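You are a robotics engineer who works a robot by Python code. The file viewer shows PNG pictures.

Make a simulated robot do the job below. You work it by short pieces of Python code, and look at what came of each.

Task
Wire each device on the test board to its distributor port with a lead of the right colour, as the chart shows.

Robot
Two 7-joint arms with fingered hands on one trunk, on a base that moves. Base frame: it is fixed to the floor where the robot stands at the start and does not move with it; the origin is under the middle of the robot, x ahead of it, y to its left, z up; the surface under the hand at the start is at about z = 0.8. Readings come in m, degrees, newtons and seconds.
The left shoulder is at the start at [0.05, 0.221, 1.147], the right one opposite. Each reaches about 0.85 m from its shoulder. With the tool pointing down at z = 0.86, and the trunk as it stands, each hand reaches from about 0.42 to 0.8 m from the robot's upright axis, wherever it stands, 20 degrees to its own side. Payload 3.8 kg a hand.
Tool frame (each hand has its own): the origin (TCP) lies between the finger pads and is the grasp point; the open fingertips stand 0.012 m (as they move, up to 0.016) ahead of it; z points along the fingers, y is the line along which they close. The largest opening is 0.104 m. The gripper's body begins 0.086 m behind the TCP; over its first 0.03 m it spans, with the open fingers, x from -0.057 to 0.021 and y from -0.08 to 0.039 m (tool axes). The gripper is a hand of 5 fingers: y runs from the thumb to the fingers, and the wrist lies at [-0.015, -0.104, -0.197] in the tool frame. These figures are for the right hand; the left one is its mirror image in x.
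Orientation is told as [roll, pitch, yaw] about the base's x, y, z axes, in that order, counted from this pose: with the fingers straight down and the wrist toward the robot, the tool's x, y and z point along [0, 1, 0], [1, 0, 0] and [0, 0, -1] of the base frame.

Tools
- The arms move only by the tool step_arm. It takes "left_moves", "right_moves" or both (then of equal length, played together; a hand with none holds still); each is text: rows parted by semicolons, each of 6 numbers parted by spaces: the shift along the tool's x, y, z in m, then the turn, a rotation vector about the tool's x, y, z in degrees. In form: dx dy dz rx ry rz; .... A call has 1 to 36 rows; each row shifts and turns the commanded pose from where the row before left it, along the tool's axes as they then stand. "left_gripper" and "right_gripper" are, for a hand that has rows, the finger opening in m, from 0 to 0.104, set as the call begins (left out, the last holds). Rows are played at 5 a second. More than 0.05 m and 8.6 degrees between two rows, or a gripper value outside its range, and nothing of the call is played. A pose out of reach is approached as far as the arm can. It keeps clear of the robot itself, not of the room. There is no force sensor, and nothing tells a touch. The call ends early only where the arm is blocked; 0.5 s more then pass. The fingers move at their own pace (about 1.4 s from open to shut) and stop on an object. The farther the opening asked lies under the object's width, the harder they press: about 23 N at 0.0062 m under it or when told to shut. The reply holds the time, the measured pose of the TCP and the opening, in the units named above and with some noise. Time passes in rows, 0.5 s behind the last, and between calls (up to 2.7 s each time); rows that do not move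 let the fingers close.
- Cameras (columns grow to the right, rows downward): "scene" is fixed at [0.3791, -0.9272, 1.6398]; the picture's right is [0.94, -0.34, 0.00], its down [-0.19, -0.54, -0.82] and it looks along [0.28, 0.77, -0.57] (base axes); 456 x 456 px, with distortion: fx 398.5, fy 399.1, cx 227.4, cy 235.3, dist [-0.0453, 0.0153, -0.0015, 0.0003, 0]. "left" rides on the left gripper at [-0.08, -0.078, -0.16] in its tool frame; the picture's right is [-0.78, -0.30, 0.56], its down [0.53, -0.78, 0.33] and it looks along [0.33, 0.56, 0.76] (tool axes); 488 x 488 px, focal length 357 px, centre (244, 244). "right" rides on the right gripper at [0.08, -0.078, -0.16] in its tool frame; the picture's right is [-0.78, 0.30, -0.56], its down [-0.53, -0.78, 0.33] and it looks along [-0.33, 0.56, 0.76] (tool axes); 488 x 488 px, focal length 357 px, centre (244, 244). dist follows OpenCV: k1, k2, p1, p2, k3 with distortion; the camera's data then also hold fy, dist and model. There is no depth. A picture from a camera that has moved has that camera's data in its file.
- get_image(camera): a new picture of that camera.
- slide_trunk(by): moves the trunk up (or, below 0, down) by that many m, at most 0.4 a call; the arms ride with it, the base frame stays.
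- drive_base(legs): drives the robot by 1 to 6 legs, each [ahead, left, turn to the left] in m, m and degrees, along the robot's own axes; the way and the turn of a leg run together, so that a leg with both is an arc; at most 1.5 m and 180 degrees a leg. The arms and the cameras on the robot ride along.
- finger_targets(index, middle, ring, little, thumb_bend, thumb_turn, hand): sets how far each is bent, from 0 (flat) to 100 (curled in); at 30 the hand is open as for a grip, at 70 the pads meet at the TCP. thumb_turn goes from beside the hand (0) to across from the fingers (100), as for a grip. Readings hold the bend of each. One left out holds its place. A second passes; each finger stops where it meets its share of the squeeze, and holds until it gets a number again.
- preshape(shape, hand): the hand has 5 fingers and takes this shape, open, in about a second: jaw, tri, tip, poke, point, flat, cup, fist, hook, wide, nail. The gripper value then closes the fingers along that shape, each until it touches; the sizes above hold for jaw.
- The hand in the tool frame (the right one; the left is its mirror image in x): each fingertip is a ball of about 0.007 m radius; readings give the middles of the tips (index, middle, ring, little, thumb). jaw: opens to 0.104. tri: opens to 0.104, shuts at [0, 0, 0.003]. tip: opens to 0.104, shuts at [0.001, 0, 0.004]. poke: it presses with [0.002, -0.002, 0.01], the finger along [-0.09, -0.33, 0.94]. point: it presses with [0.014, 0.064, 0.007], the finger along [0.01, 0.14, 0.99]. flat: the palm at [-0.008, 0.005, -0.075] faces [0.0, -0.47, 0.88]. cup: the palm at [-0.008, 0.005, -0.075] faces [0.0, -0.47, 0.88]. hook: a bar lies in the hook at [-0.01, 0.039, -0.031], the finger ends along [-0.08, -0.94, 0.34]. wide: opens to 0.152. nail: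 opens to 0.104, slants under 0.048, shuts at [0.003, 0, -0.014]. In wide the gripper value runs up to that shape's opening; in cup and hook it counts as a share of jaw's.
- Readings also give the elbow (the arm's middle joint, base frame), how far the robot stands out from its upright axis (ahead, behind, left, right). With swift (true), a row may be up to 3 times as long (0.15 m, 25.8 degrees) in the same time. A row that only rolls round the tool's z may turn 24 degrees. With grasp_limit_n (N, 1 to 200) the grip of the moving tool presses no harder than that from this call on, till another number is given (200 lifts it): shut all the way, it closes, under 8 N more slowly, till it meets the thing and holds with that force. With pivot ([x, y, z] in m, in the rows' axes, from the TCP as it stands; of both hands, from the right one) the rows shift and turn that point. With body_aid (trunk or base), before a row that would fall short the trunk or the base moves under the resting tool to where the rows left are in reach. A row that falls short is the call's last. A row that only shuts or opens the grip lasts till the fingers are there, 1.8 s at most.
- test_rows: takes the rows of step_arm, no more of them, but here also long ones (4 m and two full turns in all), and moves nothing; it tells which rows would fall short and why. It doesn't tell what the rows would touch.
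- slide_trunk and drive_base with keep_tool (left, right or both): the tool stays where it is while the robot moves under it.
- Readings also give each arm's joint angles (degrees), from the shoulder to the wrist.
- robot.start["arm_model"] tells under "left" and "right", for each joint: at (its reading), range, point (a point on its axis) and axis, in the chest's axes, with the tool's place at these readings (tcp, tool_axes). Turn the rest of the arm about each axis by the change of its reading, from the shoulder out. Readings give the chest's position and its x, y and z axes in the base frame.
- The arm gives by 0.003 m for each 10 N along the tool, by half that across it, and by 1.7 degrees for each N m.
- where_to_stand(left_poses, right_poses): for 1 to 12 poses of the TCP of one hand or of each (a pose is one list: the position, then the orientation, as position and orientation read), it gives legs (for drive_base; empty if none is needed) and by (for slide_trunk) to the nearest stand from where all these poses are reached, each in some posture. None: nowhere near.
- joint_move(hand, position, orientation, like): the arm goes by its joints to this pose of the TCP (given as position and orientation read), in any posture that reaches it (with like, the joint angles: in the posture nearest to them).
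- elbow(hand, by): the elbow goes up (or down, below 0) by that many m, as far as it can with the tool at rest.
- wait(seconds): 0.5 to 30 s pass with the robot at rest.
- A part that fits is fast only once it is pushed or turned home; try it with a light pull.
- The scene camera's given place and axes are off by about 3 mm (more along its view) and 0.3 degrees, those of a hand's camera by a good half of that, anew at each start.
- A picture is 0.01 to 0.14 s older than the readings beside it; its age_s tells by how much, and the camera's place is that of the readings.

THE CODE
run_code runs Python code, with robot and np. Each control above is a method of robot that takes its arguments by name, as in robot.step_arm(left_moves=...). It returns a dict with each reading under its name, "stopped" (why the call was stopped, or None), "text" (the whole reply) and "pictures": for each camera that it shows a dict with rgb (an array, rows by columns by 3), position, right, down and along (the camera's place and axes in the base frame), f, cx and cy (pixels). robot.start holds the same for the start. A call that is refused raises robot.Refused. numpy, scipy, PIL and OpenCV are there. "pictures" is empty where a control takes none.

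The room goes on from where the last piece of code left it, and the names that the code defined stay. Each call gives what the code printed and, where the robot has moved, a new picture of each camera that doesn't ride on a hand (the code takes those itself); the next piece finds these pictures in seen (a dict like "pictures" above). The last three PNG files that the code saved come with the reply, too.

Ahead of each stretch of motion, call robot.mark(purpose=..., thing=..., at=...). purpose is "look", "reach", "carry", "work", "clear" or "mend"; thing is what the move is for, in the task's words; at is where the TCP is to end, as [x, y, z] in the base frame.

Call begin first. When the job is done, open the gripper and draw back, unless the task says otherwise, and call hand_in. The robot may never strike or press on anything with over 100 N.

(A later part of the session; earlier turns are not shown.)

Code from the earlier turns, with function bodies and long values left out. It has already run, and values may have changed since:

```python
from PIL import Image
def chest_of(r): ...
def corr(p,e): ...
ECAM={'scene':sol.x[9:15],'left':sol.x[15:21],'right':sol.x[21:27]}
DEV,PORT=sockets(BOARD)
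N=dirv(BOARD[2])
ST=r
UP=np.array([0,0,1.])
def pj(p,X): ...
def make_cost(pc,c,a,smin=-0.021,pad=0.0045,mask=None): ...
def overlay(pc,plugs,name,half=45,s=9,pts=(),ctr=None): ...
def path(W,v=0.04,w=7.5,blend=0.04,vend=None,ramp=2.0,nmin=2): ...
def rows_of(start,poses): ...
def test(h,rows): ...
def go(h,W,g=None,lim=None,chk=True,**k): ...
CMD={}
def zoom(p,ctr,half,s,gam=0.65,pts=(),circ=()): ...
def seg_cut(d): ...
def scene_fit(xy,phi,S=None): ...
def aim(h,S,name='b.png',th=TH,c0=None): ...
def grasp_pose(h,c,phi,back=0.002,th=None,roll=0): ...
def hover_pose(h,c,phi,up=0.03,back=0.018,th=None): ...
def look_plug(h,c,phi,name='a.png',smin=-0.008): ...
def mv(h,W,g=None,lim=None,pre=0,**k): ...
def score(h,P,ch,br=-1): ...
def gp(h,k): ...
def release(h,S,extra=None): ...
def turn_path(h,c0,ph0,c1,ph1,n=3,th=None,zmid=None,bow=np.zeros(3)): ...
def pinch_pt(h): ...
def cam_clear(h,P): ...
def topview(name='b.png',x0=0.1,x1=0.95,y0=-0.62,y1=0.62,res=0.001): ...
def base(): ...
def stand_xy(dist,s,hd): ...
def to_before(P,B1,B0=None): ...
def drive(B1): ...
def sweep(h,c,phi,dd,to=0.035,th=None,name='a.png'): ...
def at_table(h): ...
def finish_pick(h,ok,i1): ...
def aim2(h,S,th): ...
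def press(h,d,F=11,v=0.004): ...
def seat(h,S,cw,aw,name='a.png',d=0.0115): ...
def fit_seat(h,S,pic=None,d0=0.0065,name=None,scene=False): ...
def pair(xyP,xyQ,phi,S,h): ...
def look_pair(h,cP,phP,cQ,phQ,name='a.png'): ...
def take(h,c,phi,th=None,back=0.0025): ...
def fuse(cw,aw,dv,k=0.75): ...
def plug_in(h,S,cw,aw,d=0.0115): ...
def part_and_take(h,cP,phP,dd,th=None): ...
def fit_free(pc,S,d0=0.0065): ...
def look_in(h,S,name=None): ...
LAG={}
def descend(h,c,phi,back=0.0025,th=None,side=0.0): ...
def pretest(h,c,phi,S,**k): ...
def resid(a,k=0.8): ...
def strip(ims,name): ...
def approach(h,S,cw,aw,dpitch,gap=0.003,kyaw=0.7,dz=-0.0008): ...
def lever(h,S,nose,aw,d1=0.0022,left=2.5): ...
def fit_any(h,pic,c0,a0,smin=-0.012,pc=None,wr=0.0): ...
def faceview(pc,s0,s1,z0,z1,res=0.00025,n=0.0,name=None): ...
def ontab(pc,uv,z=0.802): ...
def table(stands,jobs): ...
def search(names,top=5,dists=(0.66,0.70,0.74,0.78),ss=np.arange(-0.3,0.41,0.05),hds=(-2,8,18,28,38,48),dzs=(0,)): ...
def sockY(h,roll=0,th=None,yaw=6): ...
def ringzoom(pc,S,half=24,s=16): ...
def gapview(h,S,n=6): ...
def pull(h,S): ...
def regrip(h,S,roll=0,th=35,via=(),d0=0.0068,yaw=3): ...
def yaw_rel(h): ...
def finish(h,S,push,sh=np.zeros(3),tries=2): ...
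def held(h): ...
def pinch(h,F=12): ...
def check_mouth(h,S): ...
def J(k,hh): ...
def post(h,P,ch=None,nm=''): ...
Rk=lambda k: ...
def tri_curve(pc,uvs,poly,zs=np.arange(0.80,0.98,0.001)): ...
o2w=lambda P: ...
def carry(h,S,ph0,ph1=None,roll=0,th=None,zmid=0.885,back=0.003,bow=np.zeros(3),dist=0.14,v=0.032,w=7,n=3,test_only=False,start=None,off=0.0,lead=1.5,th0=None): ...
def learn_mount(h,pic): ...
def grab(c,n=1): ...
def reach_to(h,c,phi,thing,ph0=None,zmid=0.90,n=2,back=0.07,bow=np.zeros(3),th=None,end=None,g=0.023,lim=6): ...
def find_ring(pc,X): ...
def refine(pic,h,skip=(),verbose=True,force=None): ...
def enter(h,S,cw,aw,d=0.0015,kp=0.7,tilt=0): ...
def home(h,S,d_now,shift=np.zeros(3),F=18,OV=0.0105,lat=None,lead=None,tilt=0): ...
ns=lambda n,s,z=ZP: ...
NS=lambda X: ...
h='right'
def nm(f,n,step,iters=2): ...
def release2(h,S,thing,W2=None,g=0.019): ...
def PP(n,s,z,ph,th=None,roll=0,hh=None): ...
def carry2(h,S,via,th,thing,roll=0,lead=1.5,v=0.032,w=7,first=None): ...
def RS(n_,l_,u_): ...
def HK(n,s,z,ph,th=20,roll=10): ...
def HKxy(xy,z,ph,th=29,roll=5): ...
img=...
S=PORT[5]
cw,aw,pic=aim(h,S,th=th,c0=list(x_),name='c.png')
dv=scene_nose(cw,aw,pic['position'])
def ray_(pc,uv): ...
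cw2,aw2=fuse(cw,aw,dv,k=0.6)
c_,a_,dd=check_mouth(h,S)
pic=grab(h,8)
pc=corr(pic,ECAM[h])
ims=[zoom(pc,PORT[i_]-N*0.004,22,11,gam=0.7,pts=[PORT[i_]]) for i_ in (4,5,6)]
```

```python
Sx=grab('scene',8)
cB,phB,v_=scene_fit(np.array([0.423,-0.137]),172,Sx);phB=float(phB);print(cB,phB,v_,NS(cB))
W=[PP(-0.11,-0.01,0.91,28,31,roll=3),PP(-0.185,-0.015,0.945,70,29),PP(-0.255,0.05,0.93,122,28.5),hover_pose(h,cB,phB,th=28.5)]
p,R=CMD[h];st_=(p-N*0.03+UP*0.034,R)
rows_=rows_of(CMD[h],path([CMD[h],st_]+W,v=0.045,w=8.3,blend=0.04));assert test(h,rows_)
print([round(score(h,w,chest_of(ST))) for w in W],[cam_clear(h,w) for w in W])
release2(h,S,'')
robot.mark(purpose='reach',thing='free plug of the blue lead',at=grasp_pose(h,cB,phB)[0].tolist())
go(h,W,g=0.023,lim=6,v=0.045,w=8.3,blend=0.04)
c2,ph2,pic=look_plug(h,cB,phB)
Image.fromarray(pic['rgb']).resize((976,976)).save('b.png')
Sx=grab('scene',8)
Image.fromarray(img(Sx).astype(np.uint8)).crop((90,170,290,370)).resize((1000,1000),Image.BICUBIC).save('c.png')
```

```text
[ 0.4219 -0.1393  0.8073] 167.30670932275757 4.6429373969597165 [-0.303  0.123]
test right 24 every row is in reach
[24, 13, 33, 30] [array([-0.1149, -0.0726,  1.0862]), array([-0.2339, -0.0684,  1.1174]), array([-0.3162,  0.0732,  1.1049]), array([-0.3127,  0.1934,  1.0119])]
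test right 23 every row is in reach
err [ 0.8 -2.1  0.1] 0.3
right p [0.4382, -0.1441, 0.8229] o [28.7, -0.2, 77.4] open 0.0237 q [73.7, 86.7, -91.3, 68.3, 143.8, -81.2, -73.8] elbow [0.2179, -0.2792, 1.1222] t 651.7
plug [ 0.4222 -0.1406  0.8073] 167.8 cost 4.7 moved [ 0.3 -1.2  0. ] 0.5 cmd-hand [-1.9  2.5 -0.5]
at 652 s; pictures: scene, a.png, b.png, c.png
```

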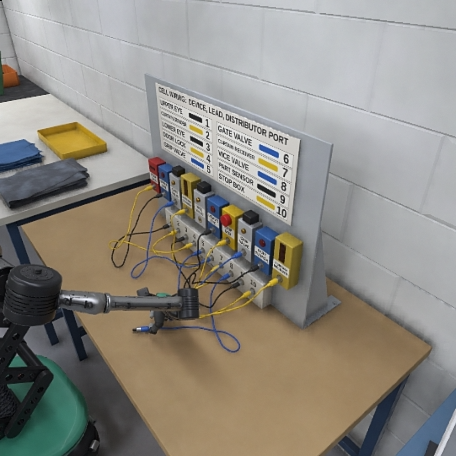

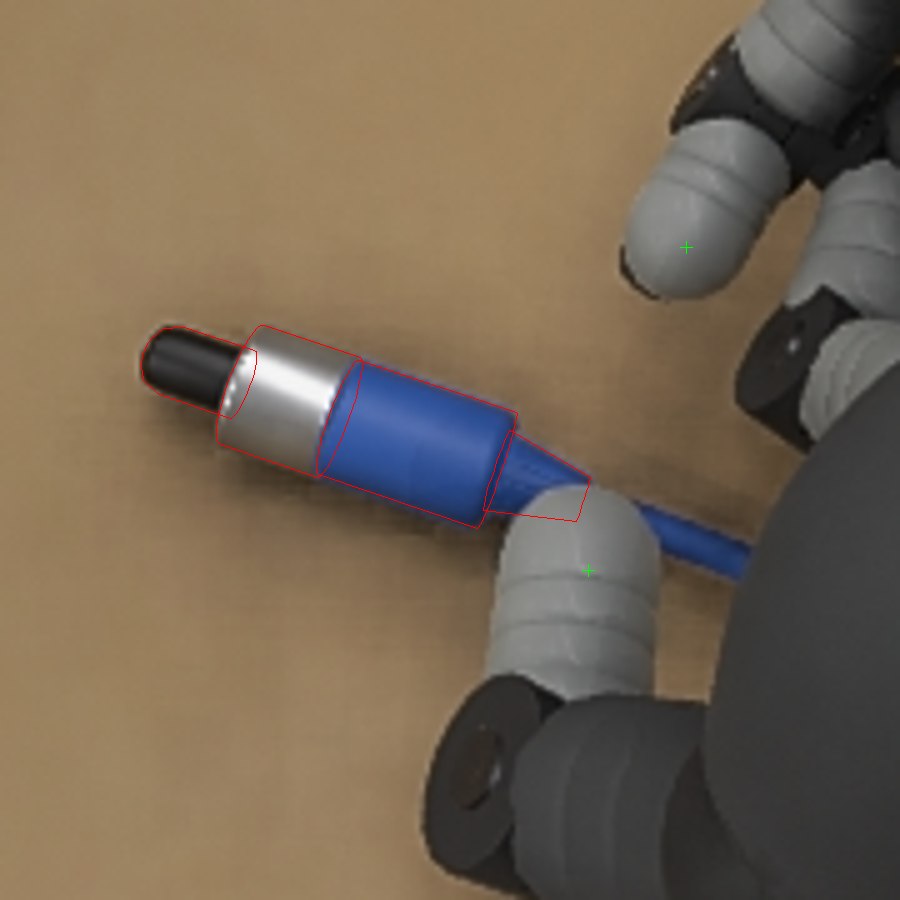

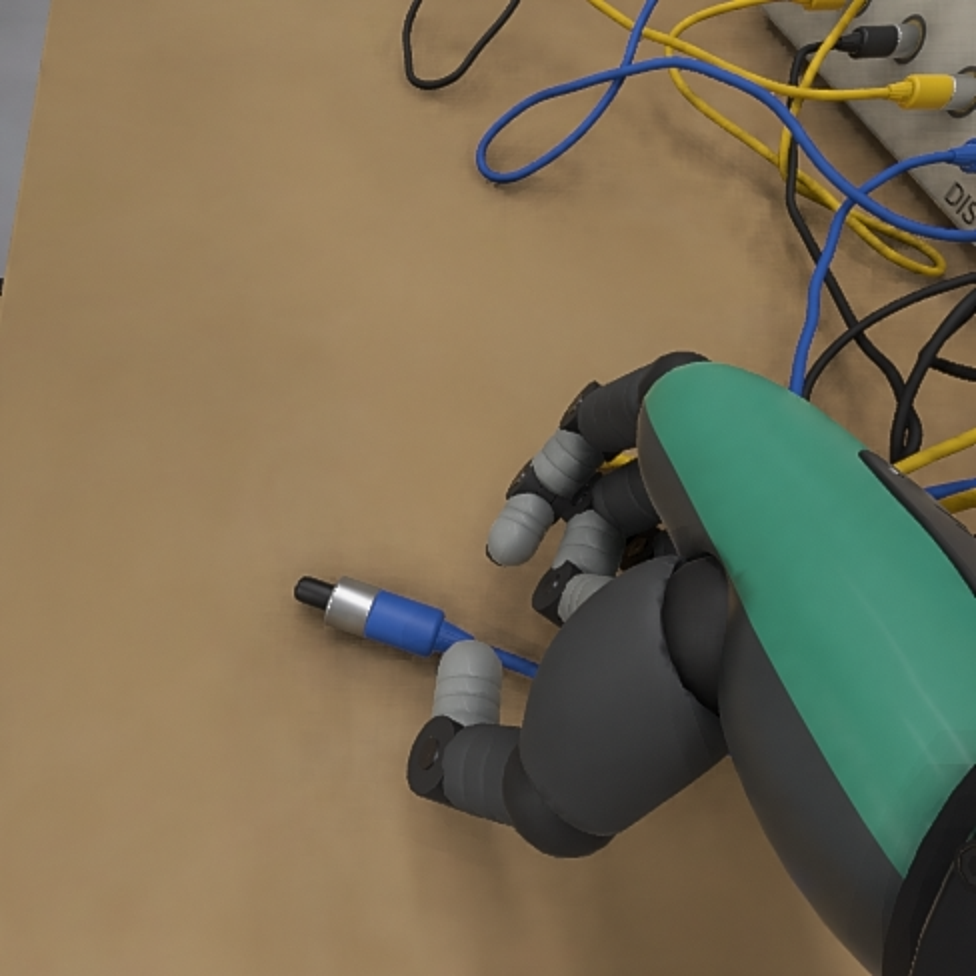

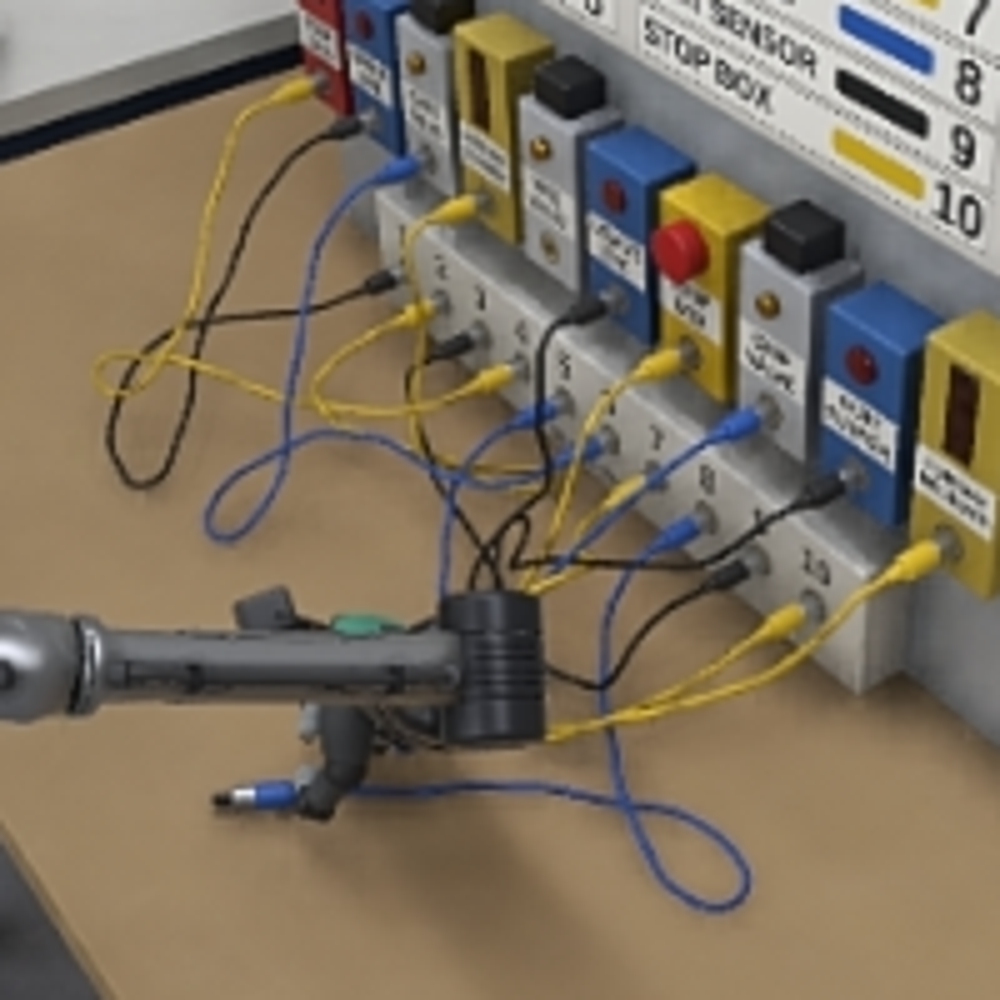

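```python
th=28.0
ok=finish_pick(h,*descend(h,c2,ph2,back=0.003,th=th))
```

```text
right tips tool [ 0.0023  0.0193 -0.0138] [ 0.0019 -0.0181 -0.0151] base [ 0.4289 -0.1193  0.8087] [ 0.422  -0.1561  0.8096] bend [71.0, 93.0, 95.0, 96.0, 50.0, 100.0] open 0.0234
pinch height 0.8093
right tips tool [ 0.0034  0.0114 -0.0132] [ 0.003  -0.0153 -0.0157] base [ 0.4237 -0.1262  0.8069] [ 0.4197 -0.1527  0.809 ] bend [74.0, 93.0, 95.0, 96.0, 50.0, 100.0] open 0.0123
picked True
at 654 s; pictures: scene, a.png
```

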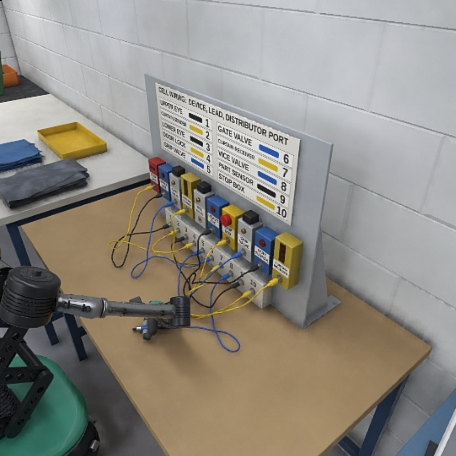

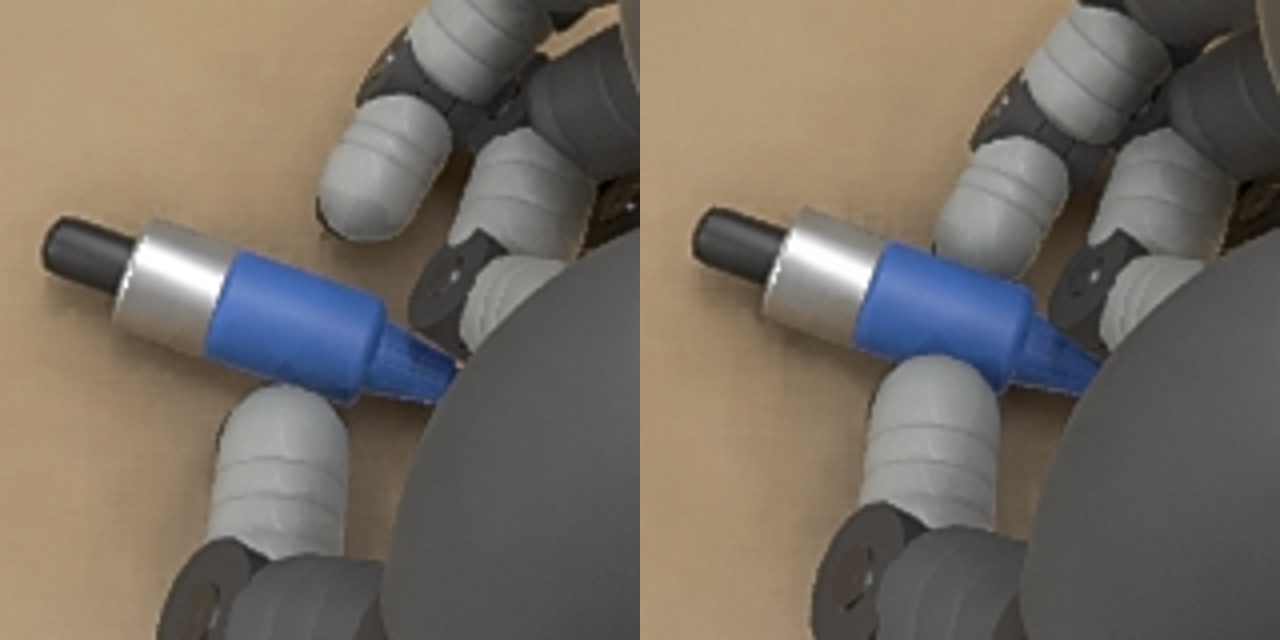

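```python
S=DEV[4]
via=[PP(-0.275,0.112,0.90,138,th),PP(-0.22,0.07,0.955,98,th),PP(-0.16,0.012,0.975,58,th),PP(-0.108,-0.03,0.97,29,th)]
print([round(score(h,w,chest_of(ST))) for w in via])
print(carry2(h,S,via,th,'blue lead to vice valve'))
cw,aw,pic,dv=aim2(h,S,th)
Image.fromarray(pic['rgb']).resize((976,976)).save('b.png')
```

```text
[35, 27, 18, 23]
test right 28 every row is in reach
err [ 1.  -0.2  0.5] 0.44
right p [0.6201, 0.0922, 0.9513] o [27.9, 0.0, -72.7] open 0.0089 q [68.6, 44.1, -52.7, 88.3, 21.2, -109.2, 130.5] elbow [0.3147, -0.1107, 1.0509] t 660.1
right tips tool [ 0.0037  0.011  -0.0143] [ 0.0031 -0.0143 -0.0153] base [0.6201 0.0807 0.9657] [0.6116 0.1045 0.9663] bend [74.0, 100.0, 100.0, 100.0, 50.0, 100.0] open 0.0089
True
ring [-1.39 -0.09] 21
no sockets seen in hand: along,lat,up,pitch,yaw [  2.27   0.96  -1.3  -11.4   -1.35] cost 7.72 nose tool [ 0.0372 -0.0008 -0.0027]
target seen False nose rel (n,left,up) [-10.6  -0.7   6.2] axis left,up [ 0.2 11.3] hand-cmd [0.7 0.  0.6]
scene: blob off px [-0.06 -0.12] -> along ray mm -0.44 J 0.31
at 661 s; pictures: scene, c.png, b.png
```

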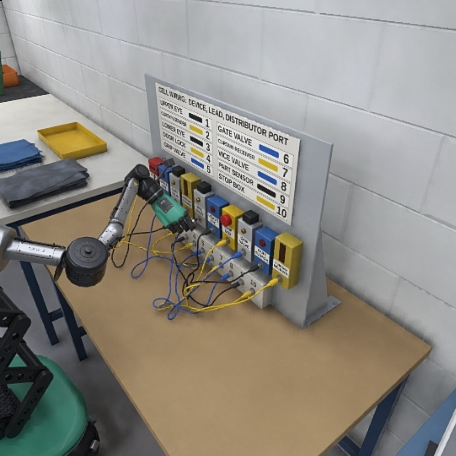

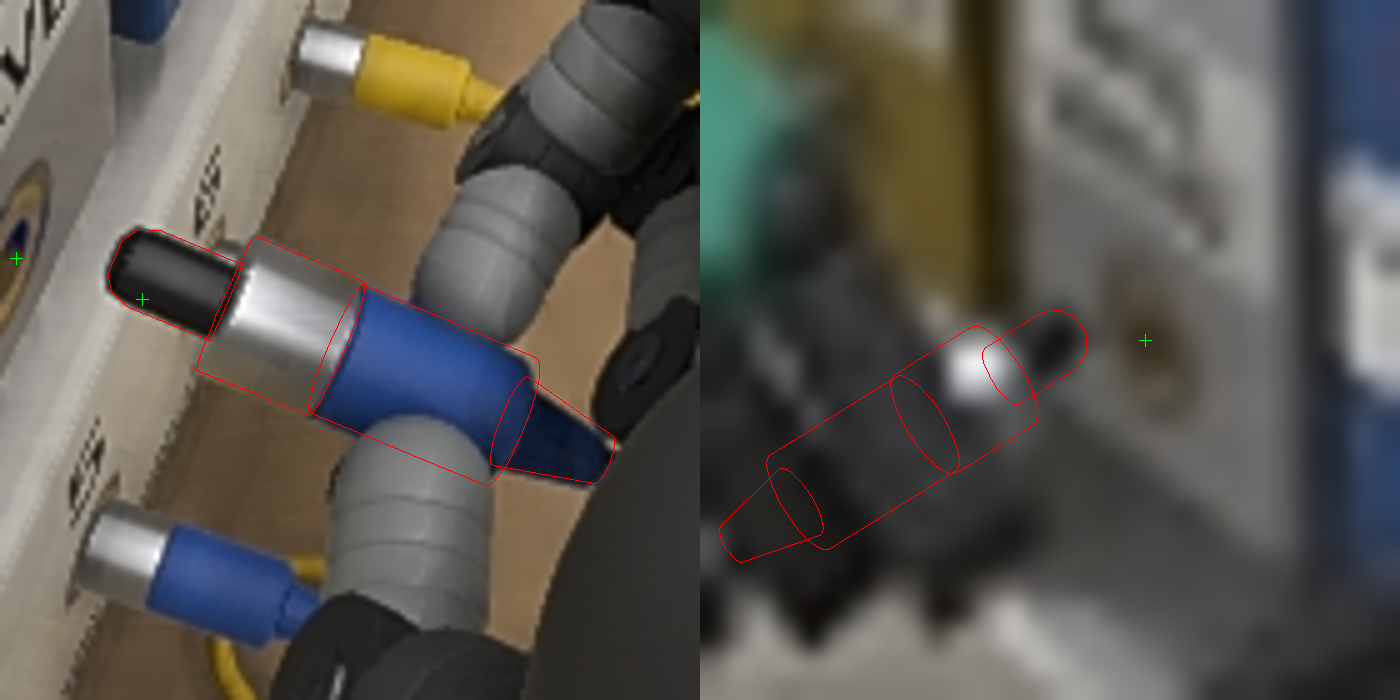

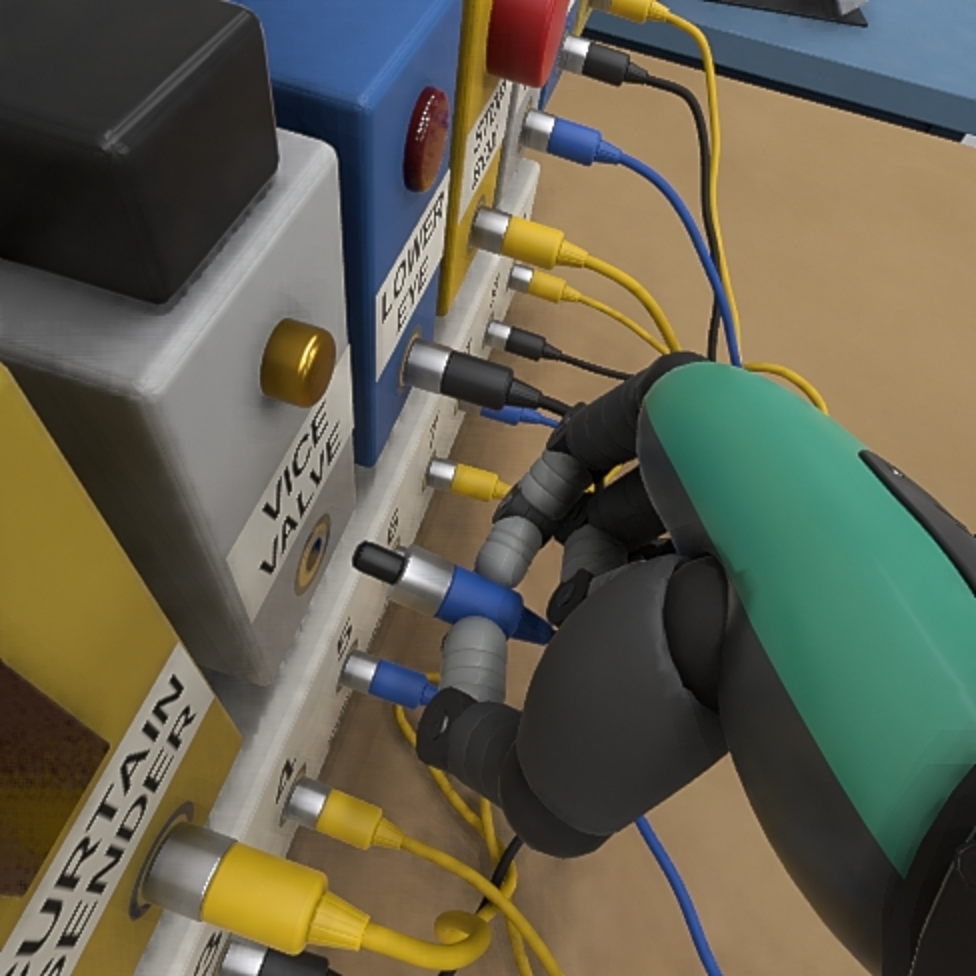

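```python
Sx=grab('scene',8);Sc=corr(Sx,ECAM['scene'])
faceview(Sc,-0.2,0.08,0.92,1.16,res=0.0003).save('b.png')
pc=corr(pic,ECAM[h]);d=ray_(pc,np.array([3,365])/2);o=np.array(pc['position']);t=((PORT[0]-o)@N)/(d@N);X=o+d*t;print('D4 edge',NS(X),X[2],'camera',NS(o),o[2])
cw2,aw2=fuse(cw,aw,dv)
if X[2]<1.095:
    a2,dd=enter(h,S,cw2-UP*0.0005,aw2,d=0.002,kp=0.2)
    cw,aw,pic=aim(h,S,th=th,c0=[2.3,1.0,-1.3,-11,-1],name='c.png')
```

```text
D4 edge [-0.   -0.08] 1.080380283102145 camera [-0.046 -0.111] 1.1308690803204353
pitch share 0.2 lead 1.8 axis after [0.1 9.3] camera at seat [ 0.     -0.1078  1.1318] at mouth [-0.011  -0.1078  1.1318]
no sockets seen lag -0.4 tipmid [-33.9   0.4  -5.4] open 0.0089 no sockets seen depth 2.1 yaw,pitch [ 3.4 11. ] lat 0.1 cost 13.5 tipmid-centre [-2.6  2.1  0.6] nsock 0
no sockets seen cmd pinch [-34.5   0.8  -4.5]
ring [-3.7   5.56] 2
no sockets seen in hand: along,lat,up,pitch,yaw [ 1.74  2.36 -0.82 -7.85 -2.61] cost 11.95 nose tool [ 0.036  -0.0001 -0.0013]
target seen False nose rel (n,left,up) [ 1.6 -1.4 -3.1] axis left,up [1.1 5.4] hand-cmd [ 0.7 -0.4 -0.9]
at 662 s; pictures: scene, b.png, a.png, c.png
```

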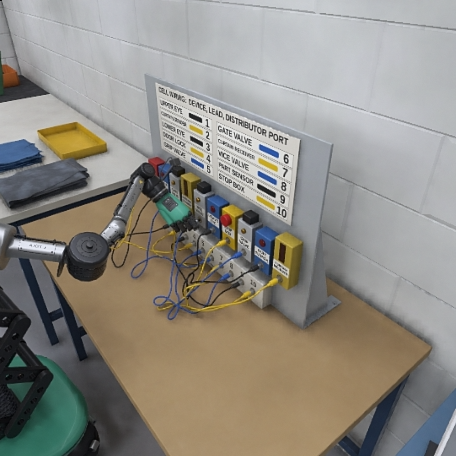

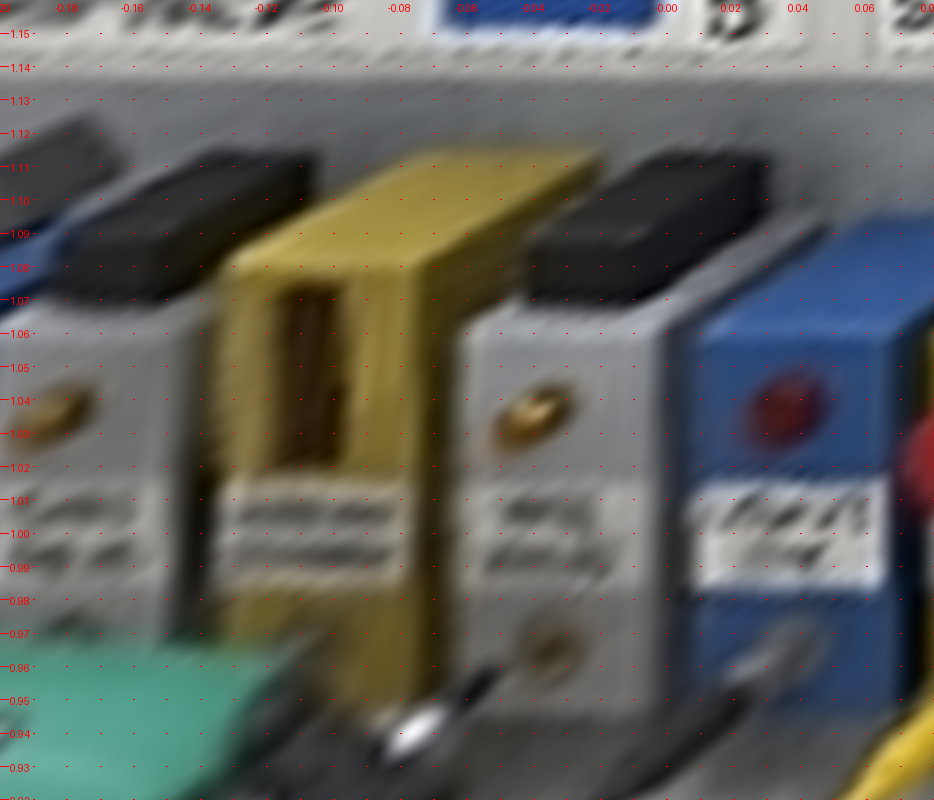

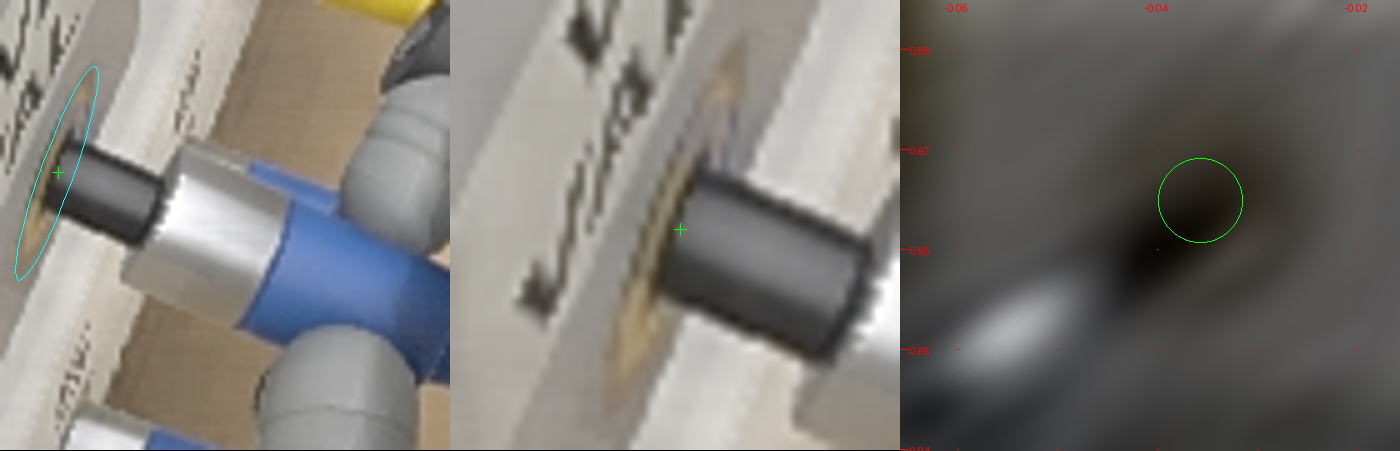

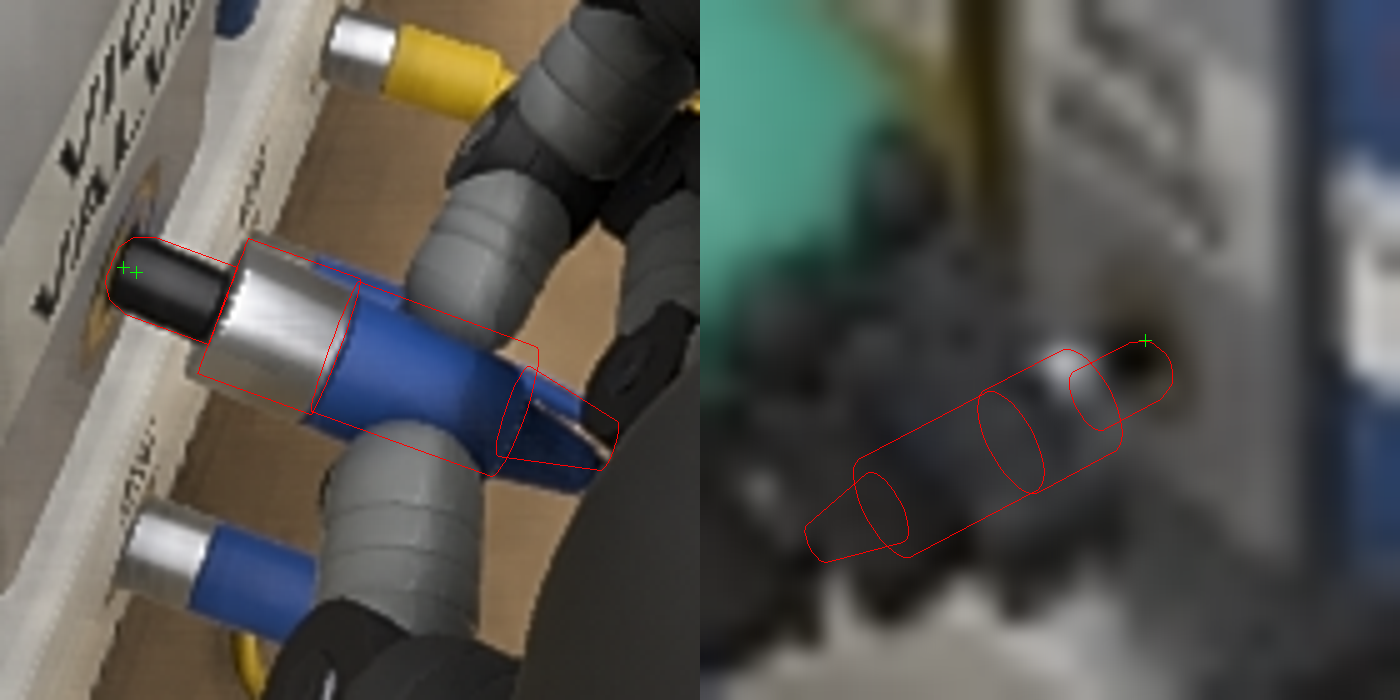

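```python
R_=CMD[h][1]
mv(h,[RS(-33.2,0.8,-3.2),RS(-32.4,0.8,-1.0),RS(-32.4,0.8,1.6)],v=0.0025,blend=0.001,ramp=1)
c_,a_,dd=check_mouth(h,S)
Image.open('a.png').save('b.png')
if dd>0.0025: ok=home(h,S,min(dd,0.004),UP*0.0,OV=0.0106,tilt=0.8)
```

```text
no sockets seen lag 0.7 tipmid [-32.8   0.8   0.9] open 0.0088 no sockets seen depth 3.2 yaw,pitch [3.6 9.8] lat -0.2 cost 13.6 tipmid-centre [-2.5  2.9  6.1] nsock 0
no sockets seen cmd pinch [-32.4   0.8   1.6]
thumb lead 1.8 -> 2.5 lateral step 1.5 up 0.0
camera at seat [ 0.002  -0.1067  1.1366]
no sockets seen lag 4.8 tipmid [-19.2   1.7   2.6] open 0.008 no sockets seen depth 13.1 yaw,pitch [-0.9  0.9] lat -0.4 cost 9.9 tipmid-centre [1.7 1.8 2.9] nsock 0
   cmd pinch [-13.8   2.3   1.6] index ahead 4.4
no sockets seen lag -1.2 tipmid [-22.9   0.8   2.5] open 0.0082 no sockets seen depth 11.2 yaw,pitch [-3.4  0.7] lat -1.3 cost 10.0 tipmid-centre [-0.2  0.7  2.7] nsock 0
HOME camera [-0.002  -0.1065  1.1389]
at 667 s; pictures: scene, b.png, a.png
```

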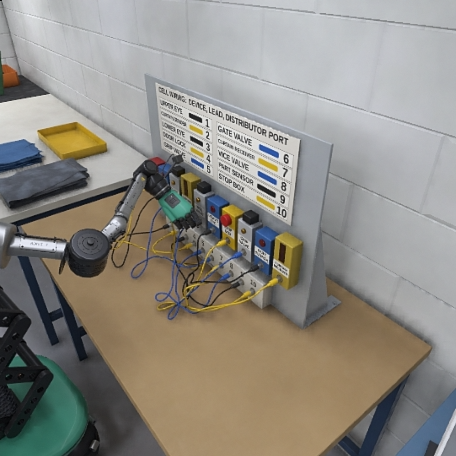

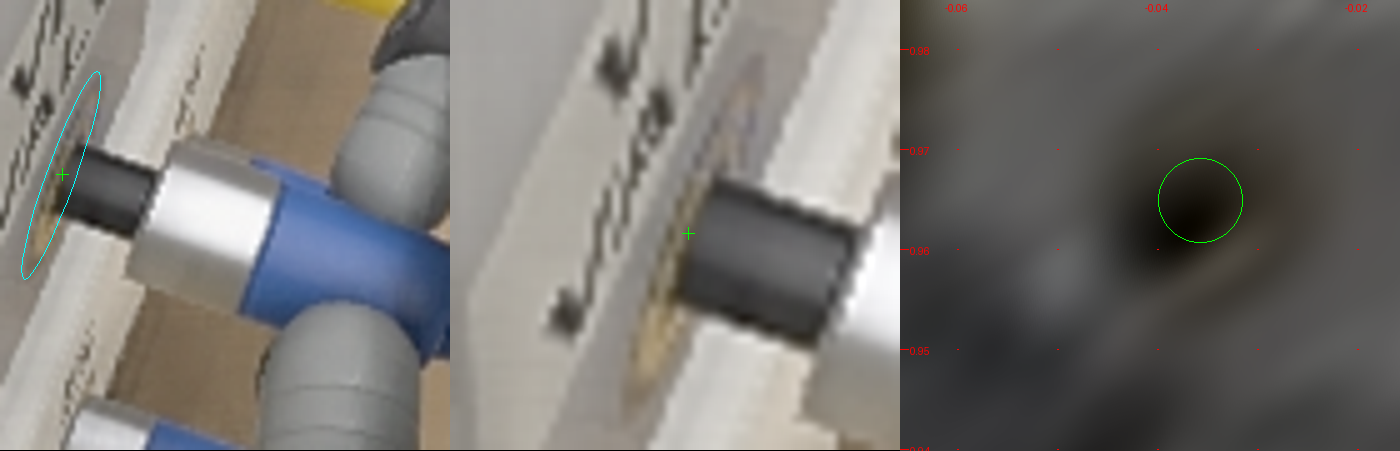

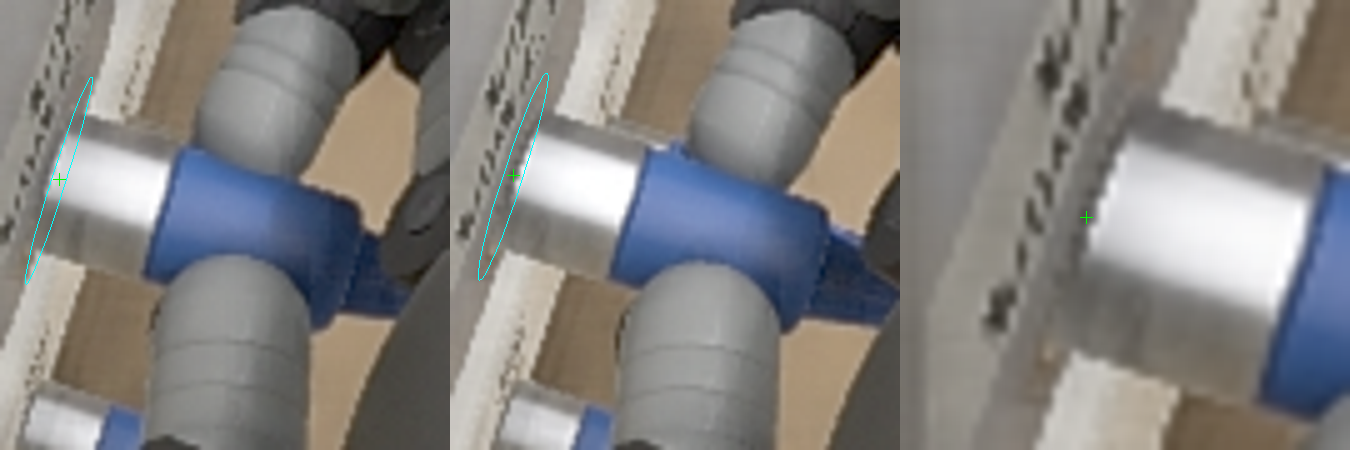

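```python
pic=grab(h,8);pc=corr(pic,ECAM[h])
for S_,n_ in ((DEV[4],'D5'),(DEV[5],'D6'),(DEV[3],'D4')):
    print(n_,end=' ')
    try: fit_seat(h,S_,pic=pic,d0=0.0112)
    except Exception as e: print(e)
ims=[zoom(pc,S_-N*0.003,22,11,gam=0.7,pts=[S_]) for S_ in (DEV[4],DEV[5],DEV[3])]
strip(ims,'a.png')
Image.fromarray(pic['rgb']).resize((976,976)).save('b.png')
```

```text
D5 no sockets seen depth 11.2 yaw,pitch [-3.   1.1] lat -1.2 cost 9.9 tipmid-centre [-0.2  0.8  2.9] nsock 0
D6 no sockets seen depth 10.7 yaw,pitch [-4.7 -0.1] lat 2.6 cost 16.3 tipmid-centre [ 0.3 68.3  2.4] nsock 0
D4 no sockets seen depth 10.6 yaw,pitch [-1.6 -3. ] lat -0.1 cost 10.4 tipmid-centre [  0.4 -71.8   1.2] nsock 0
at 667 s; pictures: a.png, b.png
```

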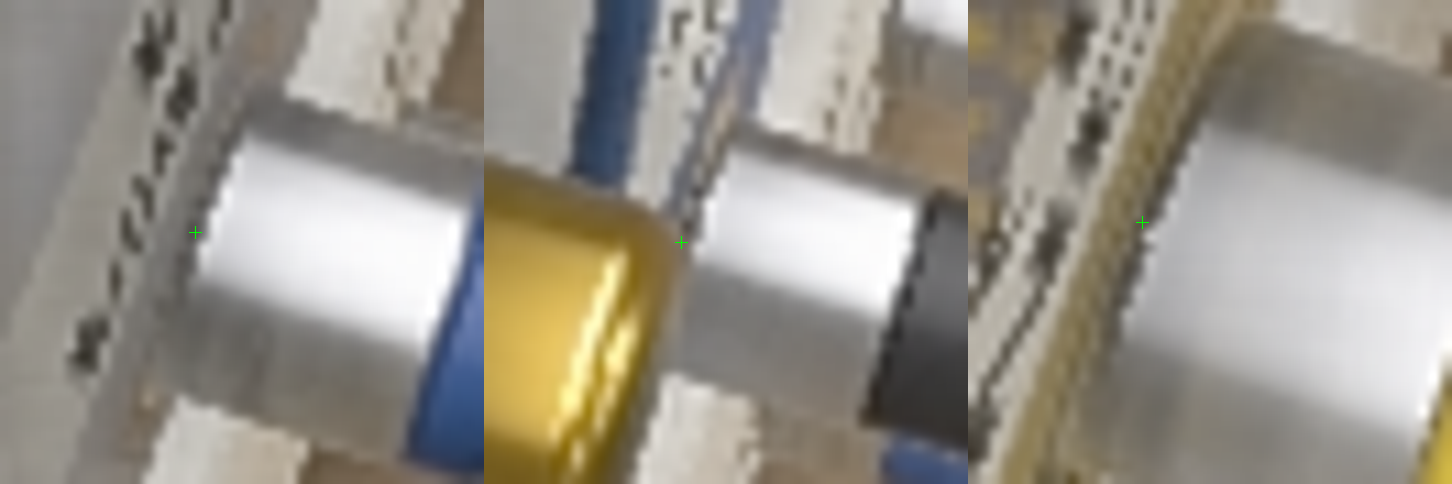

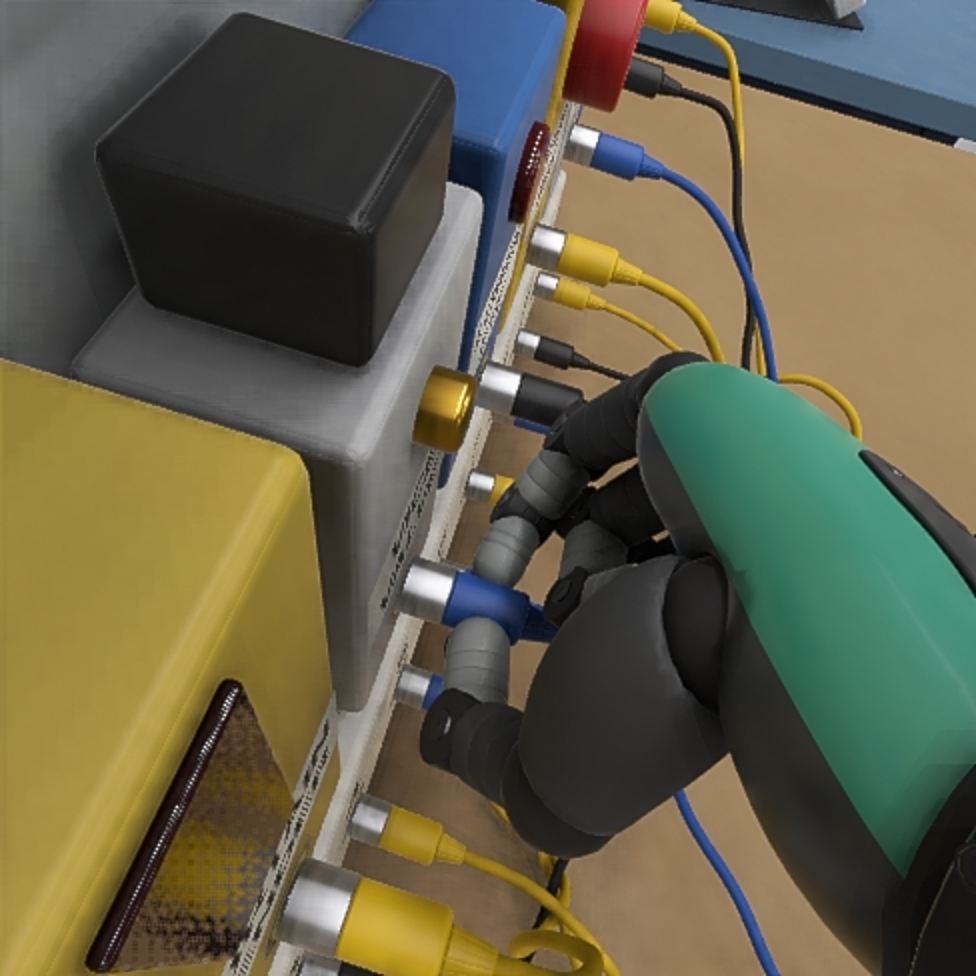

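```python
Pend=PP(-0.27,-0.02,1.08,85,29)
W=[PP(-0.13,-0.04,1.025,32,28),PP(-0.21,-0.03,1.06,62,29),Pend]
p,R=CMD[h];st_=(p-N*0.03+UP*0.034,R)
assert test(h,rows_of(CMD[h],path([CMD[h],st_]+W,v=0.04,w=8,blend=0.04)))
release2(h,S,'')
robot.mark(purpose='clear',thing='test board',at=Pend[0].tolist())
go(h,W,g=0.07,lim=6,v=0.04,w=8,blend=0.04,ramp=2.5)
pic=grab(h,8);Image.fromarray(img(pic).astype(np.uint8)).resize((1220,1220),Image.BICUBIC).save('a.png')
Sx=grab('scene',12)
Image.fromarray(img(Sx).astype(np.uint8)).crop((95,70,345,340)).resize((1125,1215),Image.BICUBIC).save('b.png')
```

```text
test right 14 every row is in reach
test right 13 every row is in reach
err [-0.3  0.8  0.8] 0.22
right p [0.4094, 0.012, 1.0667] o [28.9, 0.0, -4.8] open 0.0702 q [69.0, 123.5, -47.5, 140.0, 91.7, -47.2, 73.3] elbow [0.0639, -0.3202, 1.2277] t 672.2
at 672 s; pictures: scene, a.png, b.png
```

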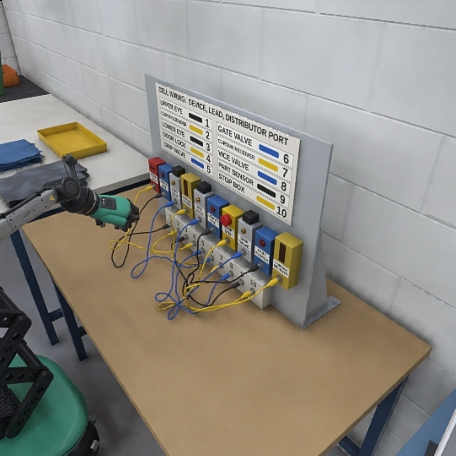

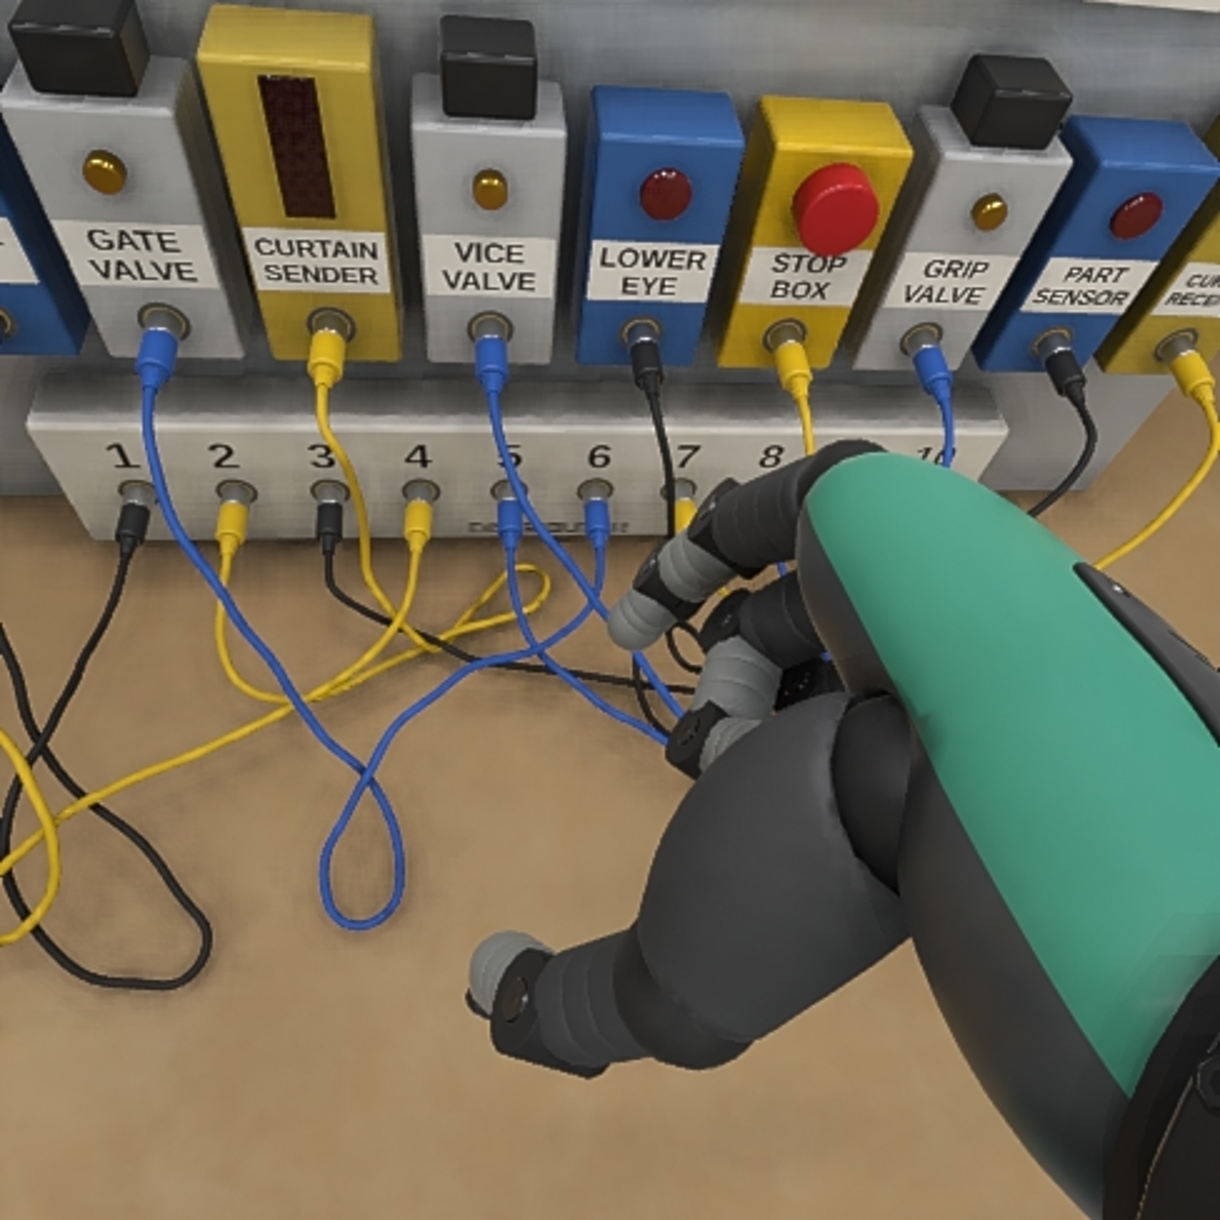

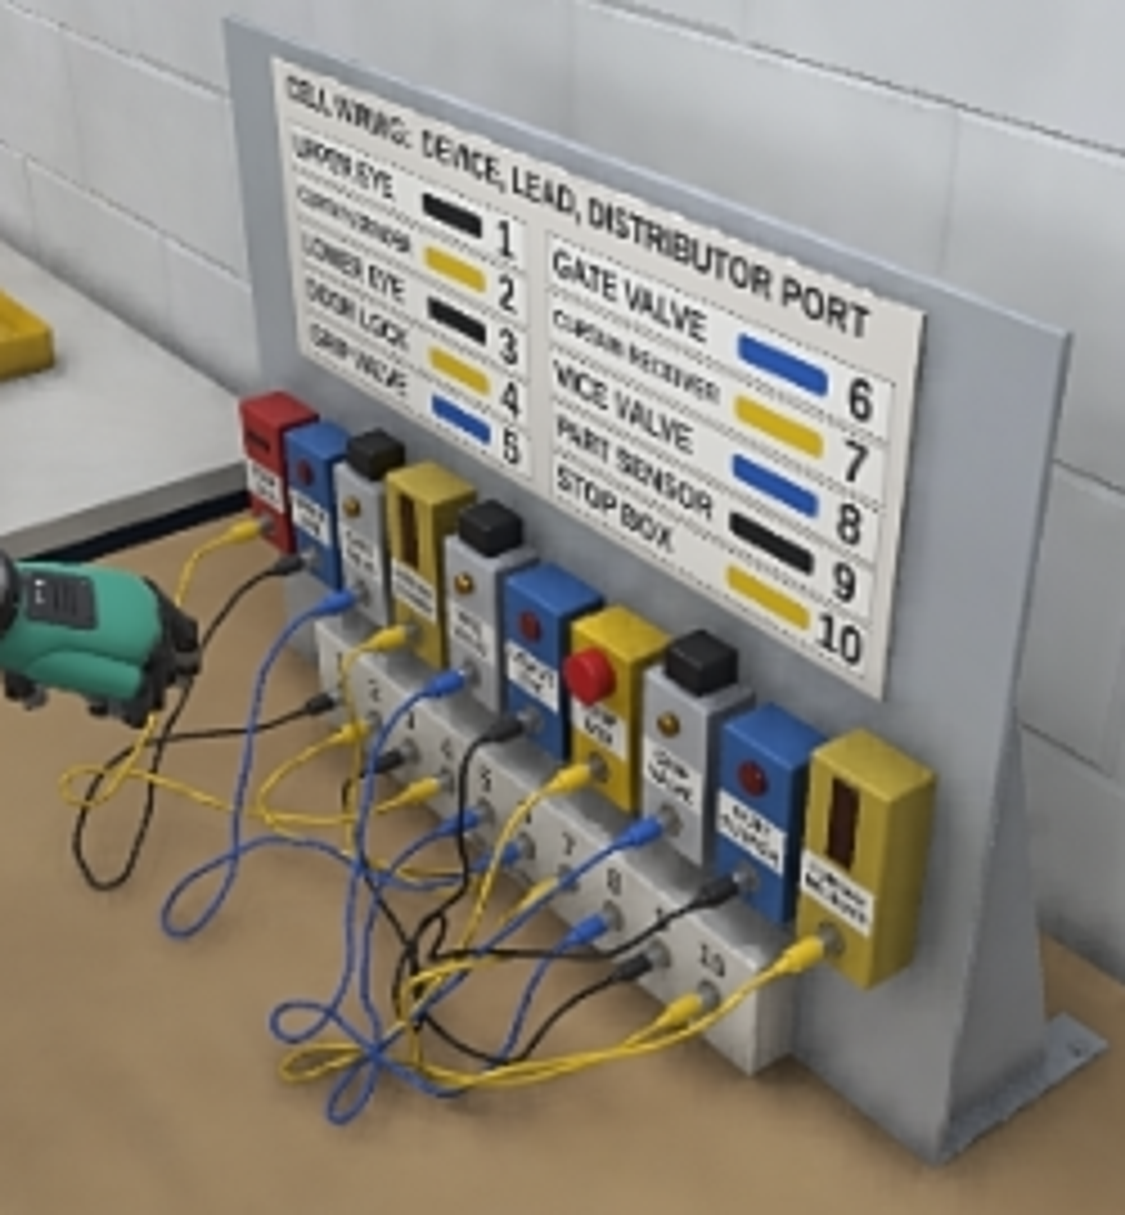

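```python
Sc=corr(Sx,ECAM['scene']);pc=corr(pic,ECAM[h])
tiles=[]
for lab,S_ in [('D%d'%(i+1),DEV[i]) for i in range(10)]+[('P%d'%(i+1),PORT[i]) for i in range(10)]:
    out=[]
    for cam_,pcx in (('scene',Sc),('hand',pc)):
        uu=pj(pcx,S_-N*0.02)[0];Hh=pcx['rgb'].shape[0]
        if not(15<uu[0]<Hh-15 and 15<uu[1]<Hh-15) or (cam_=='hand' and lab in('P7','P8','P9','P10')): continue
        try:
            k=make_cost(pcx,S_-N*(0.034-0.0115),N,-0.012,pad=0.004)
            ds=np.arange(0.003,0.0161,0.0005);vs=[k(S_-N*(0.034-d_),N,seg_cut(d_)) for d_ in ds];out.append((cam_,round(ds[int(np.argmin(vs))]*1e3,1)))
        except Exception as e: out.append((cam_,str(e)[:20]))
    print(lab,out)
    tiles.append(np.array(overlay(Sc,[(S_-N*(0.034-0.0115),N)],None,half=12,s=10,ctr=S_-N*0.02)))
Image.fromarray(np.vstack([np.hstack(tiles[i:i+5]) for i in range(0,20,5)])).save('a.png')
print(ST['left_opening'],ST['right_opening'])
```

```text
D1 [('scene', np.float64(12.5))]
D2 [('scene', np.float64(12.5))]
D3 [('scene', np.float64(13.0)), ('hand', np.float64(11.5))]
D4 [('scene', np.float64(12.0)), ('hand', np.float64(12.0))]
D5 [('scene', np.float64(12.5)), ('hand', np.float64(11.0))]
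D6 [('scene', np.float64(12.5)), ('hand', np.float64(16.0))]
D7 [('scene', np.float64(12.0)), ('hand', np.float64(12.0))]
D8 [('scene', np.float64(12.0)), ('hand', np.float64(12.0))]
D9 [('scene', np.float64(12.0)), ('hand', np.float64(16.0))]
D10 [('scene', np.float64(10.0))]
P1 [('scene', np.float64(16.0)), ('hand', np.float64(10.5))]
P2 [('scene', np.float64(11.5)), ('hand', np.float64(10.5))]
P3 [('scene', np.float64(3.0)), ('hand', np.float64(10.0))]
P4 [('scene', np.float64(10.5)), ('hand', np.float64(10.5))]
P5 [('scene', np.float64(12.5)), ('hand', np.float64(11.5))]
P6 [('scene', np.float64(3.0)), ('hand', np.float64(11.5))]
P7 [('scene', np.float64(9.5))]
P8 [('scene', np.float64(12.0))]
P9 [('scene', np.float64(13.0))]
P10 [('scene', np.float64(9.5))]
0.0299 0.0702
at 672 s; pictures: a.png
```

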